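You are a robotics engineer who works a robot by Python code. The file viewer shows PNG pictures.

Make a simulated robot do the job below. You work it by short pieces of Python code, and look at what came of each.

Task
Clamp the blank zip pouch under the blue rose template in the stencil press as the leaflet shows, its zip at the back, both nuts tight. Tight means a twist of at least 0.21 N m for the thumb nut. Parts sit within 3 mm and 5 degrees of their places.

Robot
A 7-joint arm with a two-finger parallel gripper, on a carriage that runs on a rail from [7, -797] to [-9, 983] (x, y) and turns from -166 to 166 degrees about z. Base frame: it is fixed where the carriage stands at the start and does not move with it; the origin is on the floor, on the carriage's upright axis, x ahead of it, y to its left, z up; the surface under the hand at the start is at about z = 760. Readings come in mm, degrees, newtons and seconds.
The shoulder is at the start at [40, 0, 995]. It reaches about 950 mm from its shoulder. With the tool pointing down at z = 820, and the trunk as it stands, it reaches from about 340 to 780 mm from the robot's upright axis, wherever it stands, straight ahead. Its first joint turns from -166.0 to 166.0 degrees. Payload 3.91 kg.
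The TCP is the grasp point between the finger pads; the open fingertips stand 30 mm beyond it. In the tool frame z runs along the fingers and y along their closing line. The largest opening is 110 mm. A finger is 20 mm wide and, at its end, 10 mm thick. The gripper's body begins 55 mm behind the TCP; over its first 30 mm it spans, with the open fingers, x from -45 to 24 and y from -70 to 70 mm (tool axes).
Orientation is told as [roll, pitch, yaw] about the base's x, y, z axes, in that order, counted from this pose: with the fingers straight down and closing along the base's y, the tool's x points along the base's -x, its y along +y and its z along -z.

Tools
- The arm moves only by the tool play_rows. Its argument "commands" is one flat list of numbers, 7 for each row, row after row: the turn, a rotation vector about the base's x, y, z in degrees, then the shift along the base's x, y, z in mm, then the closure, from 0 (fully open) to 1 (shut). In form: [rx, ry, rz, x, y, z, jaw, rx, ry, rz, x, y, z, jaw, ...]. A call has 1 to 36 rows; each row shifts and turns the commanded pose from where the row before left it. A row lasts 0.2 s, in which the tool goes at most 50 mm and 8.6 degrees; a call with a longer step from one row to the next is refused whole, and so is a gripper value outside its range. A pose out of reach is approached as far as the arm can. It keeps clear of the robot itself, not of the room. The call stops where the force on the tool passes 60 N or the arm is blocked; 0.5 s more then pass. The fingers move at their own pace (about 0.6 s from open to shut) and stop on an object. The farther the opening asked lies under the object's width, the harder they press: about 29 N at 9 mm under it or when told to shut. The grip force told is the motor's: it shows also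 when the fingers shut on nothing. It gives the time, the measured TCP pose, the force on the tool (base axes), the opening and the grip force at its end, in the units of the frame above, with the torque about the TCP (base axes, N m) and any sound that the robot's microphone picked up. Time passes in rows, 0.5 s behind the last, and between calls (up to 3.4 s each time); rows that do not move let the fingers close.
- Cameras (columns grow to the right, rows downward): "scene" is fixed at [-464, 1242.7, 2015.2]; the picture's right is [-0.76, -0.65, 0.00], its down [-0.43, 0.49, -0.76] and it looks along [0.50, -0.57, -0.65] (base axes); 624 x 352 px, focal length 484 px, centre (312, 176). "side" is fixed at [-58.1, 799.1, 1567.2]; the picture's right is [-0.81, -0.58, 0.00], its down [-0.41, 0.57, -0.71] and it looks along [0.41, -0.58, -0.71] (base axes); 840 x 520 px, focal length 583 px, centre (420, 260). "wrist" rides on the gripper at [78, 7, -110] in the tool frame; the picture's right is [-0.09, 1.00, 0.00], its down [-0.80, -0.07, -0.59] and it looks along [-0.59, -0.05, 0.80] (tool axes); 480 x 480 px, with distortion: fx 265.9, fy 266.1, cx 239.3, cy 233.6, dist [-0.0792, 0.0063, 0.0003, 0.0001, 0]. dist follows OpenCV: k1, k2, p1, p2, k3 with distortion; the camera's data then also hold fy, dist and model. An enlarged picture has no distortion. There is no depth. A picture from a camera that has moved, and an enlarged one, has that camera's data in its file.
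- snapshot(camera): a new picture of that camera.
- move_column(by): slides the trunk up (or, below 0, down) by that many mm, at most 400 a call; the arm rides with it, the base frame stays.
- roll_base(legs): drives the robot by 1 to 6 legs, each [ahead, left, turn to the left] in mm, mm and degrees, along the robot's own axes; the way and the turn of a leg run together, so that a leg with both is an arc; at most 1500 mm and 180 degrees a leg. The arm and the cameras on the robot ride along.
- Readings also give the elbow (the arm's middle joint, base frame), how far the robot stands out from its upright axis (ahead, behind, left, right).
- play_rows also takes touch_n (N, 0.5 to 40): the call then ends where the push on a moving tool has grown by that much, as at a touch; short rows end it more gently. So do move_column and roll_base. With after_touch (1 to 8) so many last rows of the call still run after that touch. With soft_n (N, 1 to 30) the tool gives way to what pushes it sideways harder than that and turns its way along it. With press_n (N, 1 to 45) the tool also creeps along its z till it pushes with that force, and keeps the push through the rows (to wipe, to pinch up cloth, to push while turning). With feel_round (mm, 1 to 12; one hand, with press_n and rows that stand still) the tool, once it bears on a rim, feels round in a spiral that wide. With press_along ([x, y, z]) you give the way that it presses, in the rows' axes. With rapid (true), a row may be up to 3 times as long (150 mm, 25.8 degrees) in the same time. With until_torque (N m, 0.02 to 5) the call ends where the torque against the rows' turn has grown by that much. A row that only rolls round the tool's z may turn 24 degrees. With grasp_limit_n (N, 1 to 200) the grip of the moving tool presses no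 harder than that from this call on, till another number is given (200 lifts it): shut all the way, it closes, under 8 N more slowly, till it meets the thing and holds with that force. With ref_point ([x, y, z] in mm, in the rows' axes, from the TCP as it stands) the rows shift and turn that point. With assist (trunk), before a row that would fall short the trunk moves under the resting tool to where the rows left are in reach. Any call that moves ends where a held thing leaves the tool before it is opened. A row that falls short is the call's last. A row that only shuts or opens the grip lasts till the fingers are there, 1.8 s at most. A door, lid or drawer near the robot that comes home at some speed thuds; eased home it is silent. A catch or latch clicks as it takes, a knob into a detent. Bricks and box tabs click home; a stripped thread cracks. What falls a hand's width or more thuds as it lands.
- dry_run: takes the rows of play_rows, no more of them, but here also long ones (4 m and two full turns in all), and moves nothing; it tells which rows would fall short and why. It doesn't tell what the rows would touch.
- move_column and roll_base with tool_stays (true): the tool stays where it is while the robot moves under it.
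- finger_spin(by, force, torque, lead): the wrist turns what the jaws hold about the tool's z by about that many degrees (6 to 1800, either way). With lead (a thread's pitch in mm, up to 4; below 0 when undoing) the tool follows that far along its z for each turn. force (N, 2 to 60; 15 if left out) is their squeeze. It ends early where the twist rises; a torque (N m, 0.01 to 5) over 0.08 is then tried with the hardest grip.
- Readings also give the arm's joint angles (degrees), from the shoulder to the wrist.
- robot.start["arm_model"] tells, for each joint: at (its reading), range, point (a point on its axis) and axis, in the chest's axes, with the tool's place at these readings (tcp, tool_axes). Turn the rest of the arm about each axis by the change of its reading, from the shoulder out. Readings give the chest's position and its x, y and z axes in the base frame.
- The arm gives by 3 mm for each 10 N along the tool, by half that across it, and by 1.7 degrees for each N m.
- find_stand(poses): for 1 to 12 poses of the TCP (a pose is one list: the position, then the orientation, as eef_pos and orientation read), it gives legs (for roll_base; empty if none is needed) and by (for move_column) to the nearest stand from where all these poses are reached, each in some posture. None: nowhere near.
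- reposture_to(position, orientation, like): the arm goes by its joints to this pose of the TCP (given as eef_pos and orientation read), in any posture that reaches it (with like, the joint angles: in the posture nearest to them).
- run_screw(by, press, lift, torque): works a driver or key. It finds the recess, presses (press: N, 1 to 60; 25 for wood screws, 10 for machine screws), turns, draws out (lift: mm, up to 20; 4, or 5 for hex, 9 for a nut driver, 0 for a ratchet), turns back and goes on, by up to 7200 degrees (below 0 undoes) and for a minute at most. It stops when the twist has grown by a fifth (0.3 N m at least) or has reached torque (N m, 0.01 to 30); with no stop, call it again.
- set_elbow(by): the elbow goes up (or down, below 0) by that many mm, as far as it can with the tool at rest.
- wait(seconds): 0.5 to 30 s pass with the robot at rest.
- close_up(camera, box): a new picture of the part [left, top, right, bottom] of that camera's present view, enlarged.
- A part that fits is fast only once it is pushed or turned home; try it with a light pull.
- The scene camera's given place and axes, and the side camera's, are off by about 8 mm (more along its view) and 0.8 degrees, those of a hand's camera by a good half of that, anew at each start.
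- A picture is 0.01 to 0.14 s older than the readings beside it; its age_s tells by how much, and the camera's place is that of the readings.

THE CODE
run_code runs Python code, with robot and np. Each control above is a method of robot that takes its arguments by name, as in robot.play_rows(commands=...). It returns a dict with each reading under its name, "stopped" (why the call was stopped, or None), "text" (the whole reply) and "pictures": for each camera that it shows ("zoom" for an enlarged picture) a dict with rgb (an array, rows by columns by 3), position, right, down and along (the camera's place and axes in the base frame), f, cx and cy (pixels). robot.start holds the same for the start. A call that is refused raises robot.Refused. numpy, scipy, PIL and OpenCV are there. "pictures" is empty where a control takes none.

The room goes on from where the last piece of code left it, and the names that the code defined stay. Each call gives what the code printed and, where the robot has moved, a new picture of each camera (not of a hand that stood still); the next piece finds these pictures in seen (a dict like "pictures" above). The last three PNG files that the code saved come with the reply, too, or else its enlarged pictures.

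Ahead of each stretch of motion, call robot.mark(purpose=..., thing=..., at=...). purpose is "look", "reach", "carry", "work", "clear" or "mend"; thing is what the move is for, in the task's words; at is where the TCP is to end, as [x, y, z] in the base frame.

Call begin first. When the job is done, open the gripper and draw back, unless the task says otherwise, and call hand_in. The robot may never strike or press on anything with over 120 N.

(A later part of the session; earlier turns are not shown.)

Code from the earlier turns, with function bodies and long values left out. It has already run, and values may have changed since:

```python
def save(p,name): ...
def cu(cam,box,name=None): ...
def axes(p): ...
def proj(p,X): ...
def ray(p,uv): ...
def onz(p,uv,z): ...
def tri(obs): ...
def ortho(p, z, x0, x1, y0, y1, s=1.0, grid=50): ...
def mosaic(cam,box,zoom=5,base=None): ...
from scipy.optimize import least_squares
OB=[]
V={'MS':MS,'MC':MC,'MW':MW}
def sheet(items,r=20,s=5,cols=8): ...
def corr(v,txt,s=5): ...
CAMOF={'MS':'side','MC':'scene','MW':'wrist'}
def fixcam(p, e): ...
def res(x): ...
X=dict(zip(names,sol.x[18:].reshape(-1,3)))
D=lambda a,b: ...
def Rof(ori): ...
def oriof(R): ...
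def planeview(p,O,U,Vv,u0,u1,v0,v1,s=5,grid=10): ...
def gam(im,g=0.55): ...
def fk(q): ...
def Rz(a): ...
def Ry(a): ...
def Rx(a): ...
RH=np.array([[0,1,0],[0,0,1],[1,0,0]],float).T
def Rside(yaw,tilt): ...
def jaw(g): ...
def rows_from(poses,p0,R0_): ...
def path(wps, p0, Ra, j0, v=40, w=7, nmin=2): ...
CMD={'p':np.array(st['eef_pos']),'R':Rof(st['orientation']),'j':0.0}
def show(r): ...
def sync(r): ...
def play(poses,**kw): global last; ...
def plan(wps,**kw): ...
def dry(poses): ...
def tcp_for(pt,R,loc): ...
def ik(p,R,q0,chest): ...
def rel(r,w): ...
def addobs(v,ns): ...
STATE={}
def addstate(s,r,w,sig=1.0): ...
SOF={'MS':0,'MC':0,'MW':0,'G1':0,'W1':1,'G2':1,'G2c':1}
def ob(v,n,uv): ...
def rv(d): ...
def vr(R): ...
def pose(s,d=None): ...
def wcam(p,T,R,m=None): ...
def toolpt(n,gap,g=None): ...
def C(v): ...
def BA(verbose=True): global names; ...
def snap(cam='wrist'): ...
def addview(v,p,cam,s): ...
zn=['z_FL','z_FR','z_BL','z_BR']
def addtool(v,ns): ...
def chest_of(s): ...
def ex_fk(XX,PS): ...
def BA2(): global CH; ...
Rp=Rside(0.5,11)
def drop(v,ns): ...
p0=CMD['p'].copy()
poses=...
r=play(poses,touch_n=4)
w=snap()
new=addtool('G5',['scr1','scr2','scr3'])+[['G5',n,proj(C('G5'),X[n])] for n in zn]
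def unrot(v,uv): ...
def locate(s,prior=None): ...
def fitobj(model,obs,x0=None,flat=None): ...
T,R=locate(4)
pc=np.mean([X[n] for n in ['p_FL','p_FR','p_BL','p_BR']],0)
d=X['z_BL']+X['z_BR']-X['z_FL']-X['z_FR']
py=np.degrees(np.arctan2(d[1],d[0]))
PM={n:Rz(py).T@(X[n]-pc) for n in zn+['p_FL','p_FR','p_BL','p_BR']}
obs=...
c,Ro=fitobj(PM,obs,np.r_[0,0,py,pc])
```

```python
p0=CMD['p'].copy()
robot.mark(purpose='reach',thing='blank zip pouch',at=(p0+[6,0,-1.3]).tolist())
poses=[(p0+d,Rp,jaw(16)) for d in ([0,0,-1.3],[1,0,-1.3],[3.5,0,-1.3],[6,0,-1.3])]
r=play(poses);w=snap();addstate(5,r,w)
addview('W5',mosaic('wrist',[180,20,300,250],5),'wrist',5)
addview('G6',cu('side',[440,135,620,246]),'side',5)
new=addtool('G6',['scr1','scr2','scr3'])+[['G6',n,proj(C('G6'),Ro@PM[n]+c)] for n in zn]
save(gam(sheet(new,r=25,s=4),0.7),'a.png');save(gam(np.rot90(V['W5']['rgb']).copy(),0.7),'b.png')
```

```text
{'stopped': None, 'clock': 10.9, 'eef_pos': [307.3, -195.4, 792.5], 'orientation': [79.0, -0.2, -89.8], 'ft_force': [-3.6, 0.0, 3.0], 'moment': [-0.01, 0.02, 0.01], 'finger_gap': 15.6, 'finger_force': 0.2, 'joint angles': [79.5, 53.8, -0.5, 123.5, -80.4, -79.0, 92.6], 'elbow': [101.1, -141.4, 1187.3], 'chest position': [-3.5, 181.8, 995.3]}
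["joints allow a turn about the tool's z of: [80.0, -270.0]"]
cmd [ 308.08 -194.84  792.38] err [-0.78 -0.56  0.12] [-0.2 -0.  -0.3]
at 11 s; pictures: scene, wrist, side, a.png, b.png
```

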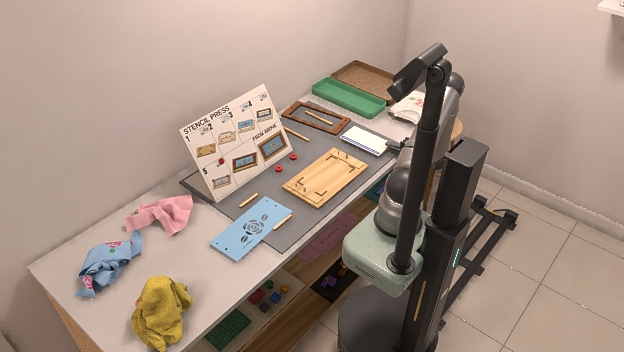

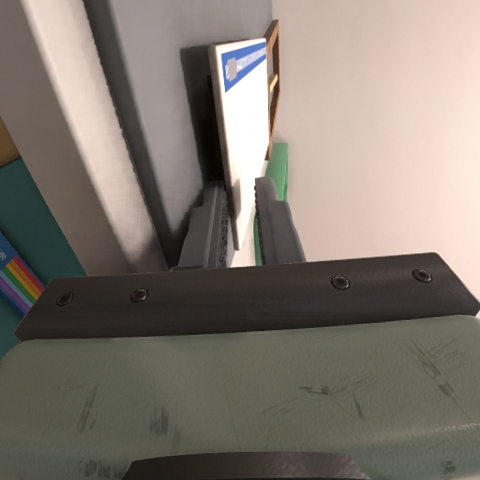

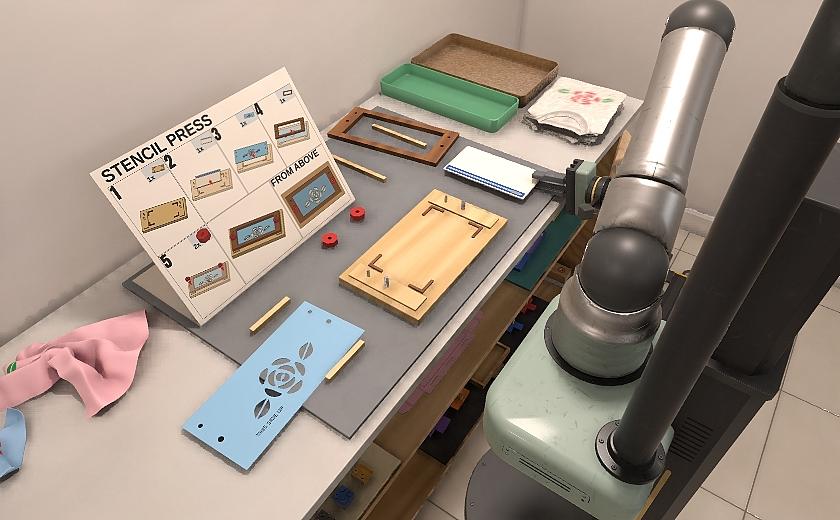

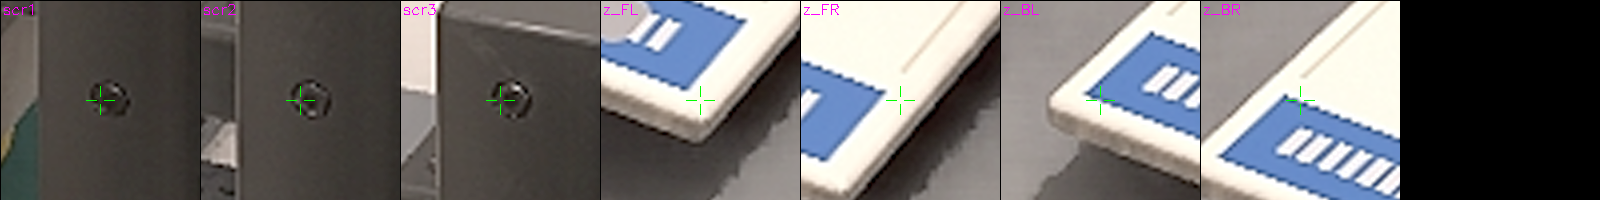

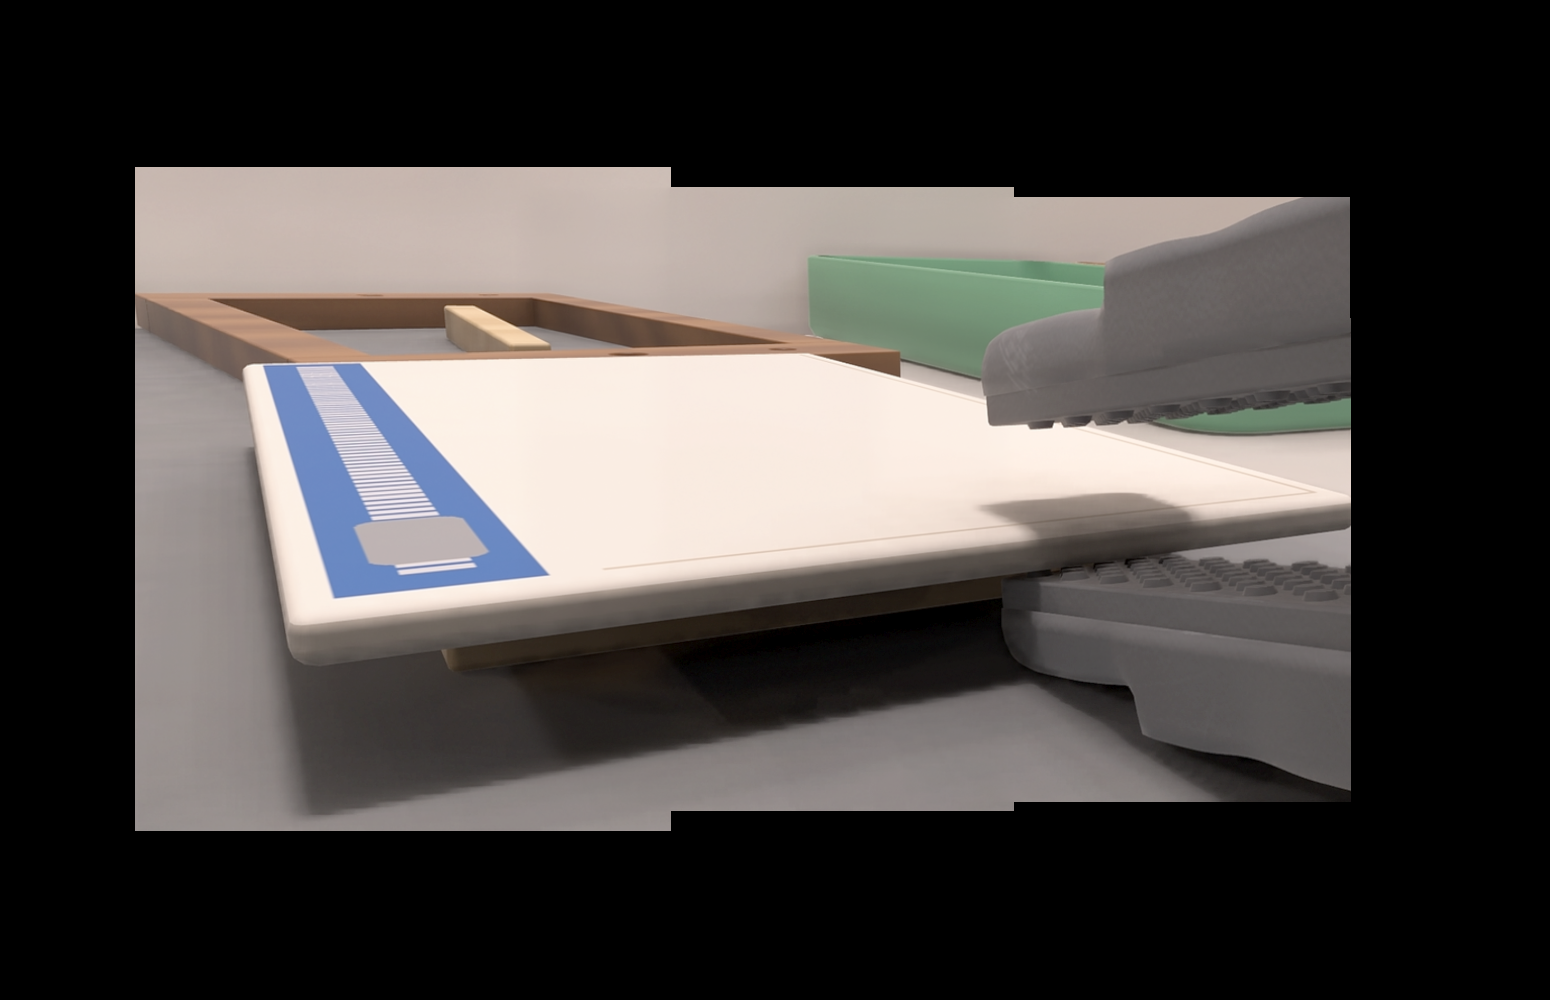

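```python
tipc=CMD['p']+Rp@[0,-8,30]
R1=Rside(0.5,3.5)
robot.mark(purpose='reach',thing='blank zip pouch',at=tcp_for(tipc+[0,0,7],R1,[0,-8,30]).tolist())
poses=[]
for dz,t in [(2.5,10),(5,7),(7,3.5)]:
    R_=Rside(0.5,t);poses.append((tcp_for(tipc+[0,0,dz],R_,[0,-8,30]),R_,jaw(16)))
poses.append((poses[-1][0],R1,1.0))
r=play(poses)
robot.mark(purpose='carry',thing='blank zip pouch',at=[383,238,840])
r=play(plan([(CMD['p']+[0,0,45],R1,1.0)],v=14))
w=snap();addstate(6,r,w)
addview('W6',mosaic('wrist',[180,20,300,250],5),'wrist',6)
addview('G7',cu('side',[440,115,620,226]),'side',6)
save(V['G7'],'a.png');save(gam(np.rot90(V['W6']['rgb']).copy(),0.7),'b.png')
```

```text
{'stopped': None, 'clock': 12.4, 'eef_pos': [306.0, -195.6, 795.4], 'orientation': [86.5, 0.1, -89.7], 'ft_force': [-0.5, 0.0, -0.2], 'moment': [0.01, 0.0, -0.04], 'finger_gap': 3.6, 'finger_force': 28.9, 'joint angles': [81.9, 57.5, 1.5, 121.8, -81.4, -85.0, 90.5], 'elbow': [88.9, -154.7, 1166.2], 'chest position': [-3.2, 181.7, 995.2]}
["joints allow a turn about the tool's z of: [80.0, -270.0]"]
cmd [ 306.55 -194.86  795.62] err [-0.55 -0.74 -0.22] [ 0.1  0.  -0.2]
{'stopped': None, 'clock': 13.6, 'eef_pos': [306.6, -193.6, 841.2], 'orientation': [86.1, 0.0, -89.6], 'ft_force': [0.1, -0.3, 0.2], 'moment': [-0.01, 0.09, 0.0], 'finger_gap': 3.6, 'finger_force': 29.0, 'joint angles': [81.8, 50.0, 1.5, 125.3, -81.5, -84.4, 94.4], 'elbow': [84.9, -128.3, 1207.0], 'chest position': [-3.2, 181.7, 995.2]}
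["joints allow a turn about the tool's z of: [70.0, -270.0]"]
cmd [ 306.55 -194.86  840.62] err [0.05 1.26 0.58] [-0.   0.4 -0.1]
at 14 s; pictures: scene, wrist, side, a.png, b.png
```

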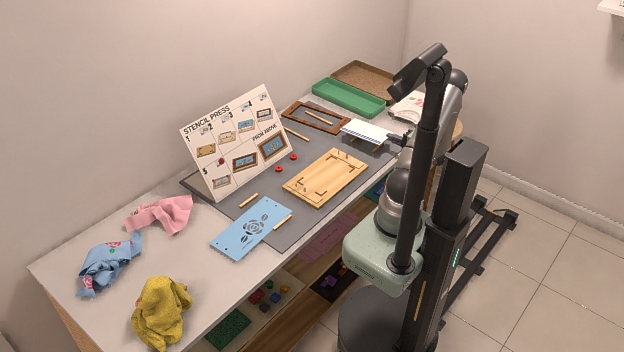

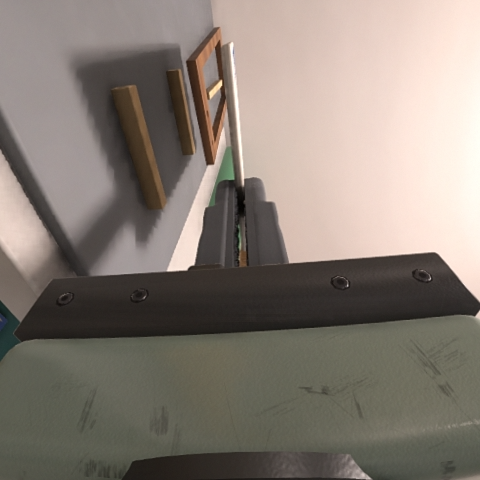

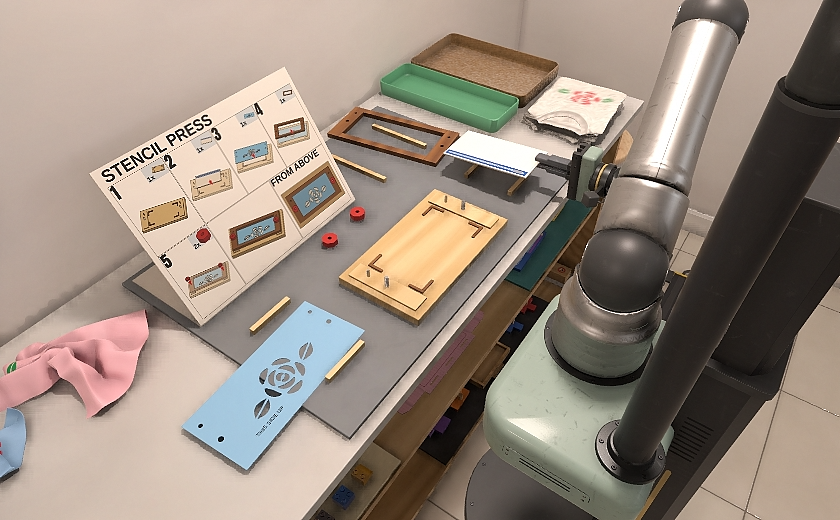

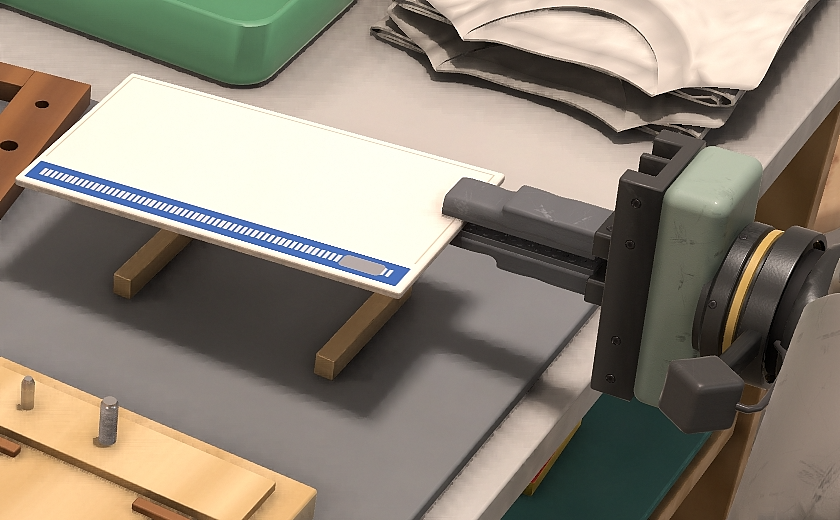

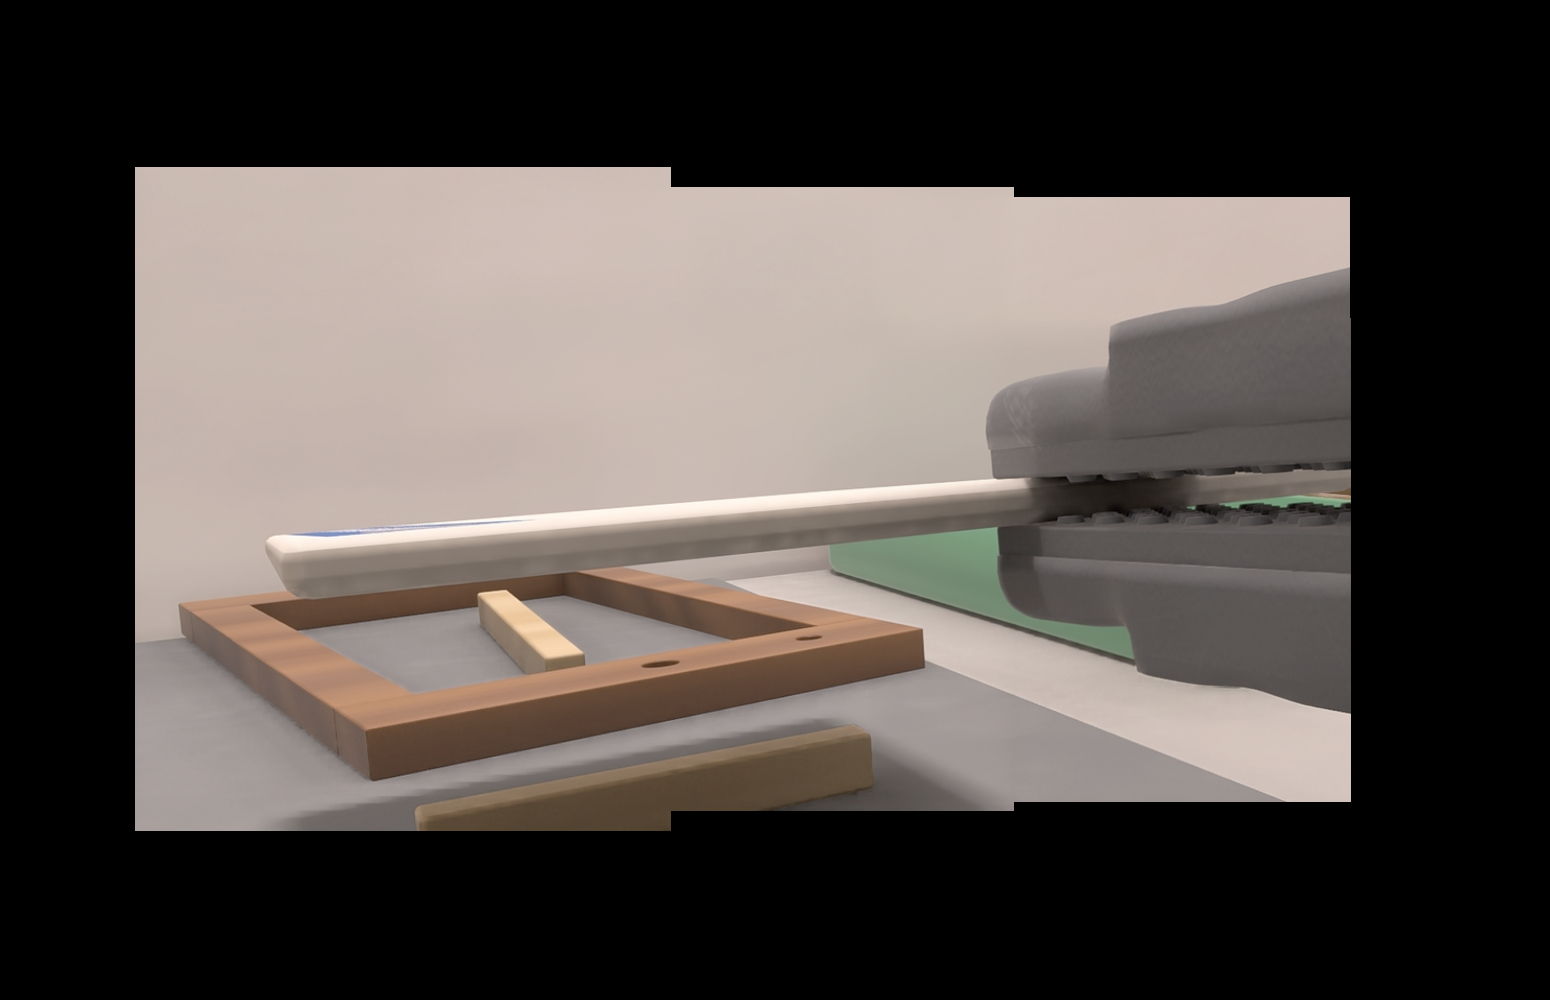

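```python
for n,uv in {'f_bN':(660,663),'f_sN':(808.5,637.5),'f_NR':(923,629),'f_NL':(366.5,731),'f_FL':(178.5,604)}.items(): ob('W6',n,unrot('W6',uv))
for i,uv in enumerate([(610.5,377.5),(615.5,341),(630.5,244.5),(636.5,203)]): ob('G7','scr%d'%i,uv)
T,R=locate(6)
obs=[('G7',n,np.array(uv,float)) for n,uv in zip(zn+['p_BR','p_FR'],[(395.5,286),(410,267.5),(24,176),(42.5,160.5),(133,72.5),(505,174)])]
save(sheet(obs+[o for o in OB if o[0]=='G7'],r=20,s=5),'a.png')
PC=(X['studL']+X['studR'])/2;d=X['studL']-X['studR'];PY=np.degrees(np.arctan2(-d[0],d[1]));print(PC,PY,X['b_BR'],X['lR_Bi'])
ex,ey=Rz(PY)[:,0],Rz(PY)[:,1]
save(planeview(C('W1'),[PC[0],PC[1],790.3],-ey,-ex,-150,150,-80,80,s=6,grid=10),'b.png')
save(planeview(C('MS'),[PC[0],PC[1],790.3],-ey,-ex,-150,150,-80,80,s=6,grid=10),'c.png')
```

```text
state 6 [ 306.43 -194.29  841.64] [ 86.23   0.03 -89.67] vs cmd [-0.12  0.57  1.02] [ 0.03  0.27 -0.17] vs fk [1.03 0.51 0.2 ] res 1.9022532829111478
[403.94 116.6  814.69] 0.47408125588754724 [494.99 -42.28 786.6 ] [479.71   5.05 791.71]
at 14 s; pictures: a.png, b.png, c.png
```

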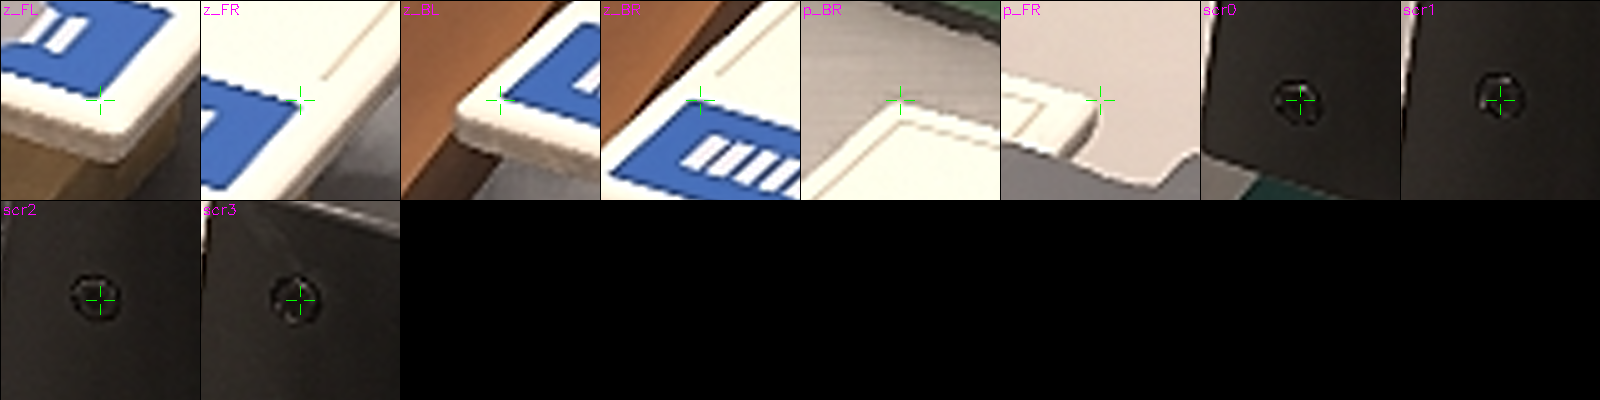

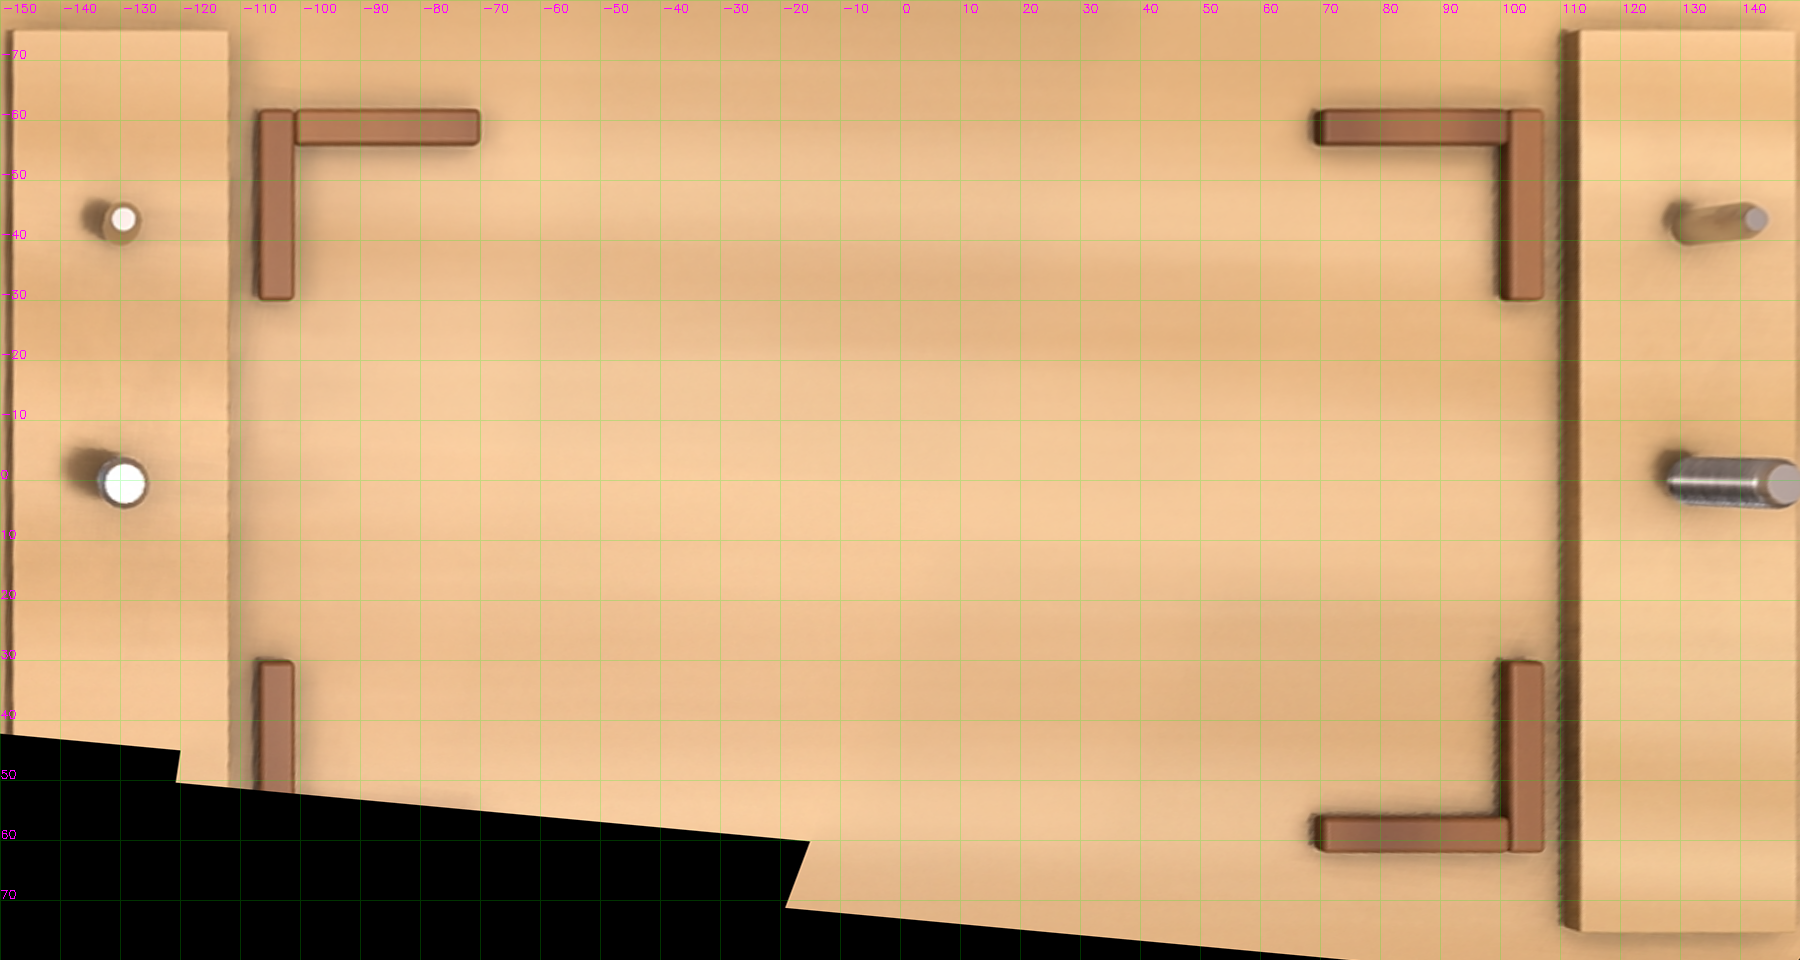

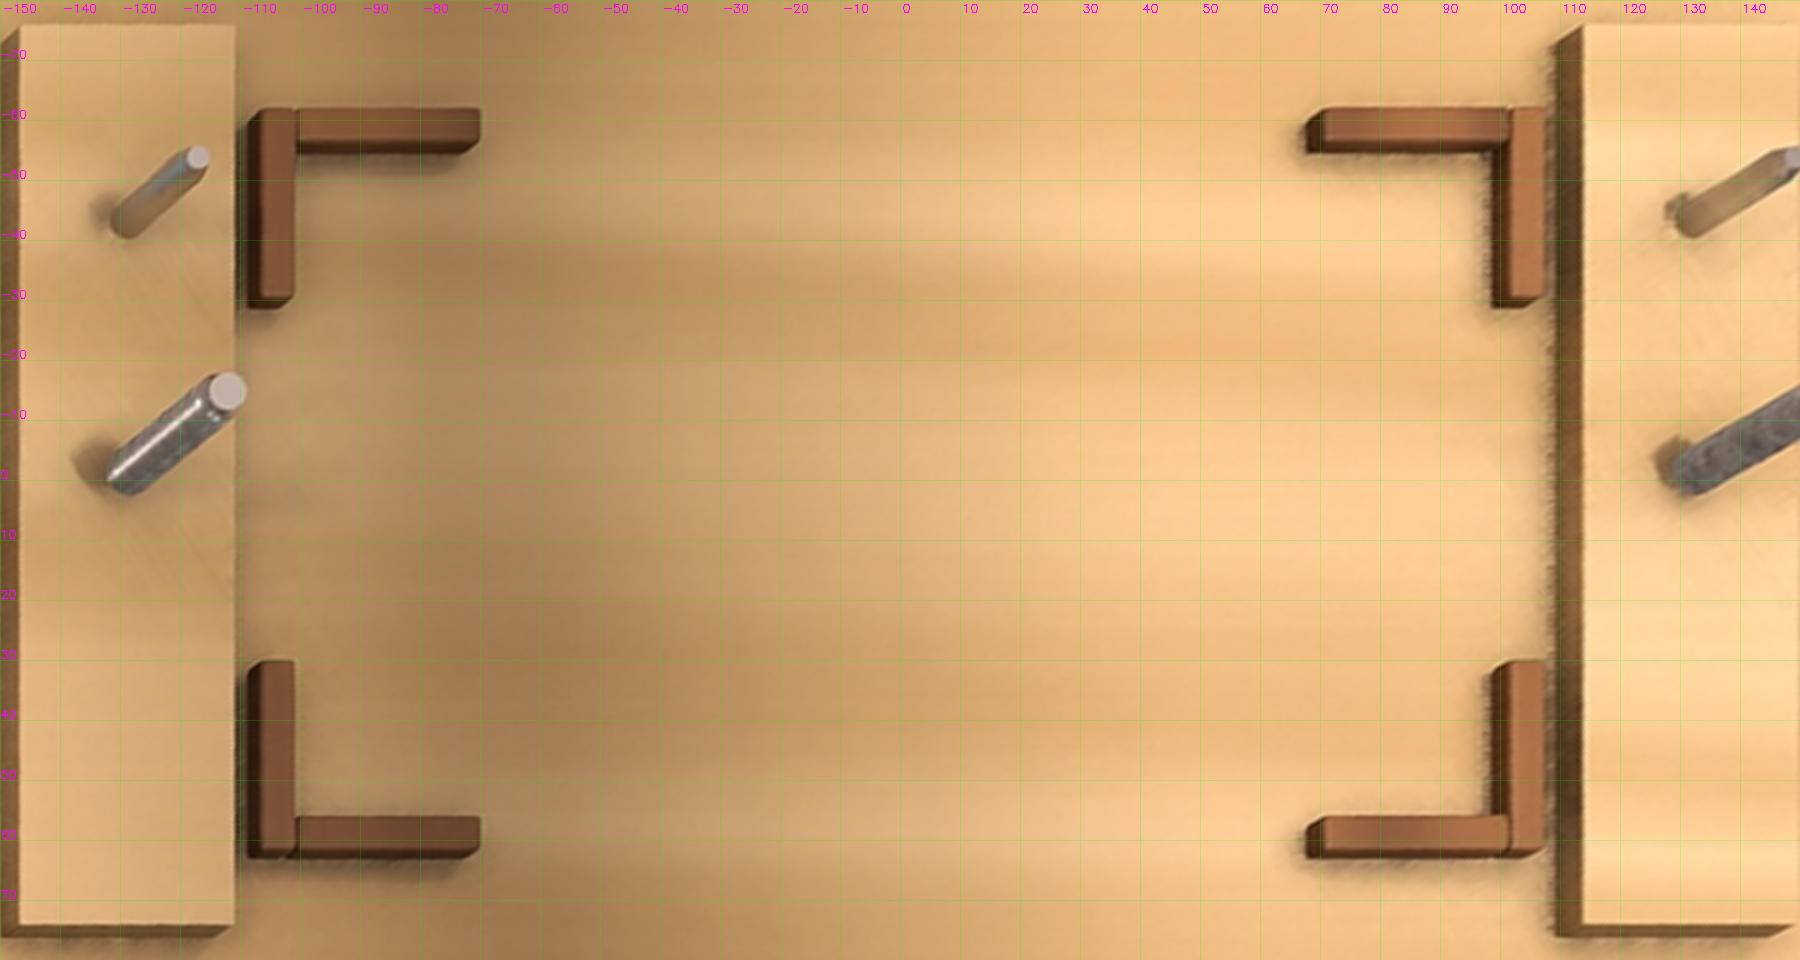

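```python
corr('G7','scr0(-2,1) scr1(0,-4) scr2(-5,-3) scr3(-4,0)');T,R=locate(6)
obs=[(v,n,uv+np.array(d)/5) for (v,n,uv),d in zip(obs,[(-3,-1),(0,4),(1,-2),(-7,-2),(0,-2),(8,-3)])]
obs+=[('W6','p_BL',unrot('W6',(263,536))),('W6','p_FL',unrot('W6',(288,542)))]
def fit_inhand(model,obs,x0,s,half,grip=(0,0,25),wrist_w=0.4):
    T,R=pose(s);cams={v:C(v) for v,_,_ in obs}
    def f(x):
        Ro=rv(x[:3]);r=np.concatenate([(proj(cams[v],Ro@model[n]+x[3:])-np.array(uv))*(wrist_w if CAMOF[v]=='wrist' else (1 if n[:2]=='p_' else 2)) for v,n,uv in obs])
        return np.r_[r,((x[3:]-(T+R@np.array(grip,float)))@Ro[:,2]-half)/0.1]
    so=least_squares(f,x0,loss='soft_l1');print('res',so.fun.round(1));return so.x[3:],rv(so.x[:3])
c,Ro=fit_inhand(PM,obs,np.r_[0,4,1.5,425,-173,835],6,2.1)
HP,HR=(c-T)@R,R.T@Ro;print(c,vr(Ro),HP,vr(RH@HR))
def hand_for(Robj,ptw,ptl):
    cc=np.array(ptw,float)-Robj@np.array(ptl,float);Rt=Robj@HR.T;return cc-Rt@HP,Rt
def press(x,y,z): return np.array([PC[0],PC[1],0])+ex*x+ey*y+[0,0,z]
def pouch_goal(tilt,z,dy=0): return hand_for(Rz(PY-90)@Ry(tilt),press(0,-100+dy,z),[100,0,-4.2])
for tl in (9,10,11,12):
    p,Rt=pouch_goal(tl,787.4);print(tl,p,oriof(Rt),'body',p+Rt@[0,-60,-55],'bump',p+Rt@[-45,-40,-100])
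pg,Rg=pouch_goal(11,800)
wps=[(np.array([345,-196,885]),Rside(-12,7),1),(np.array([395,-195,915]),Rside(-28,10),1),(np.array([435,-150,925]),Rside(-50,12),1),(np.array([415,-25,925]),Rside(-73,12),1),(np.array([392,130,905]),Rside(-86,11),1),(pg+[0,-10,28],Rg,1),(pg,Rg,1)]
poses=plan(wps,v=30,w=5)
q=np.array(last['joint angles']);ch=np.array(last['chest position'])
for i,(p,R_,j) in enumerate(poses):
    q[2]*=0.85;q,e=ik(p,R_,q,ch)
    if i%2==0 or i==len(poses)-1: print(i,q.round(0),round(e,1),(fk(q)[2][5]+ch).round(0),'far edge',(p+R_@(HP+HR@[100,0,-4])).round(0))
dry(poses);
```

```text
state 6 [ 306.7  -194.33  841.65] [ 86.22   0.02 -89.67] vs cmd [0.15 0.53 1.03] [ 0.02  0.28 -0.17] vs fk [1.3  0.46 0.22] res 1.9686120585978966
res [ 0.6 -1.   1.3 -0.9  0.  -0.2 -0.   0.  -1.6 -0.3 -1.3 -0.1 -0.7  1.1 -1.5 -2.5 -0.2]
[ 424.89 -172.32  835.11] [-0.02  4.26  1.6 ] [ 21.33   1.27 118.49] [-0.07  0.48  1.27]
9 [384.29 232.37 823.53] [ 81.48  -0.12 179.21] body [385.06 295.64 772.34] bump [340.69 337.8  798.88]
10 [384.29 231.7  827.29] [ 80.48  -0.14 179.21] body [385.05 295.86 777.22] bump [340.69 337.55 804.49]
11 [384.3  230.98 831.05] [ 79.48  -0.16 179.21] body [385.05 296.   782.09] bump [340.7  337.21 810.1 ]
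12 [384.3  230.18 834.78] [ 78.48  -0.19 179.21] body [385.05 296.05 786.97] bump [340.7  336.76 815.7 ]
0 [ 81.  49.   2. 126. -79. -84.  95.] 0.0 [ 107. -191.  862.] far edge [ 530. -176.  829.]
2 [ 78.  42.   4. 132. -66. -78.  95.] 0.0 [ 137. -162.  901.] far edge [ 555. -209.  851.]
4 [ 72.  35.   8. 136. -47. -72.  93.] 0.0 [ 181. -126.  934.] far edge [ 582. -247.  868.]
6 [ 64.  32.  10. 138. -26. -68.  90.] 0.0 [227. -92. 953.] far edge [ 598. -282.  875.]
8 [ 54.  30.  12. 139.  -2. -67.  85.] 0.0 [274. -43. 963.] far edge [ 602. -298.  877.]
10 [ 44.  29.  14. 140.  22. -69.  80.] 0.0 [310.  12. 968.] far edge [ 585. -297.  876.]
12 [ 33.  29.  17. 142.  46. -76.  77.] 0.0 [333.  86. 968.] far edge [ 547. -268.  876.]
14 [ 22.  30.  21. 141.  70. -84.  76.] 0.0 [356. 165. 968.] far edge [ 501. -223.  876.]
16 [ 12.  32.  23. 139.  86. -89.  77.] 0.0 [364. 232. 962.] far edge [ 472. -168.  874.]
18 [  2.  36.  24. 134. 100. -94.  80.] 0.0 [372. 299. 951.] far edge [ 444. -111.  865.]
20 [ -7.  40.  24. 128. 112. -98.  82.] 0.0 [380. 364. 936.] far edge [421. -49. 853.]
22 [ -15.   46.   22.  121.  120. -101.   85.] 0.0 [387. 422. 910.] far edge [405.   6. 829.]
24 [-19.  50.  19. 118. 121. -99.  86.] 0.0 [387. 433. 881.] far edge [405.  17. 800.]
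25 every row is in reach
at 14 s; pictures: scene, wrist, side
```

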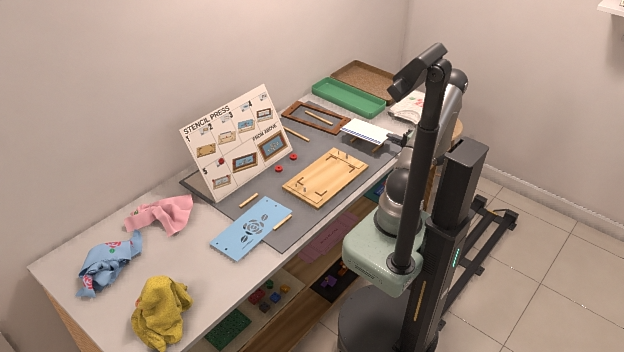

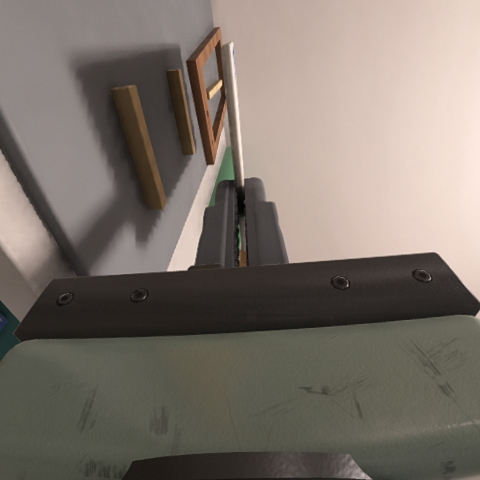

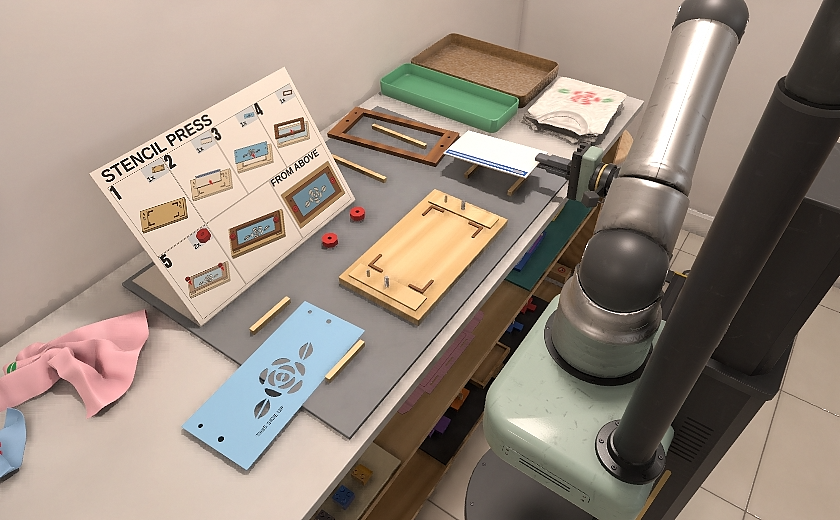

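```python
robot.mark(purpose='carry',thing='blank zip pouch',at=[384,231,831])
r=play(poses)
w=snap();addstate(7,r,w)
addview('W7',mosaic('wrist',[110,10,290,270],5),'wrist',7)
addview('G8',mosaic('side',[300,165,520,330],6),'side',7)
save(V['G8'],'a.png');save(gam(np.rot90(V['W7']['rgb']).copy(),0.7),'b.png')
```

```text
{'stopped': None, 'clock': 19.0, 'eef_pos': [382.9, 232.4, 843.6], 'orientation': [79.2, -0.1, 179.2], 'ft_force': [-0.4, -0.3, -0.3], 'moment': [0.03, 0.0, -0.01], 'finger_gap': 3.6, 'finger_force': 29.1, 'joint angles': [-18.0, 50.4, 20.7, 118.3, 120.7, -99.5, 87.1], 'elbow': [330.9, 293.9, 1211.5], 'chest position': [-3.1, 181.7, 995.6]}
["joints allow a turn about the tool's z of: [130.0, -260.0]"]
cmd [384.3  230.98 843.65] err [-1.4   1.42 -0.05] [ 0.28 -0.07 -0.01]
at 19 s; pictures: scene, wrist, side, a.png, b.png
```

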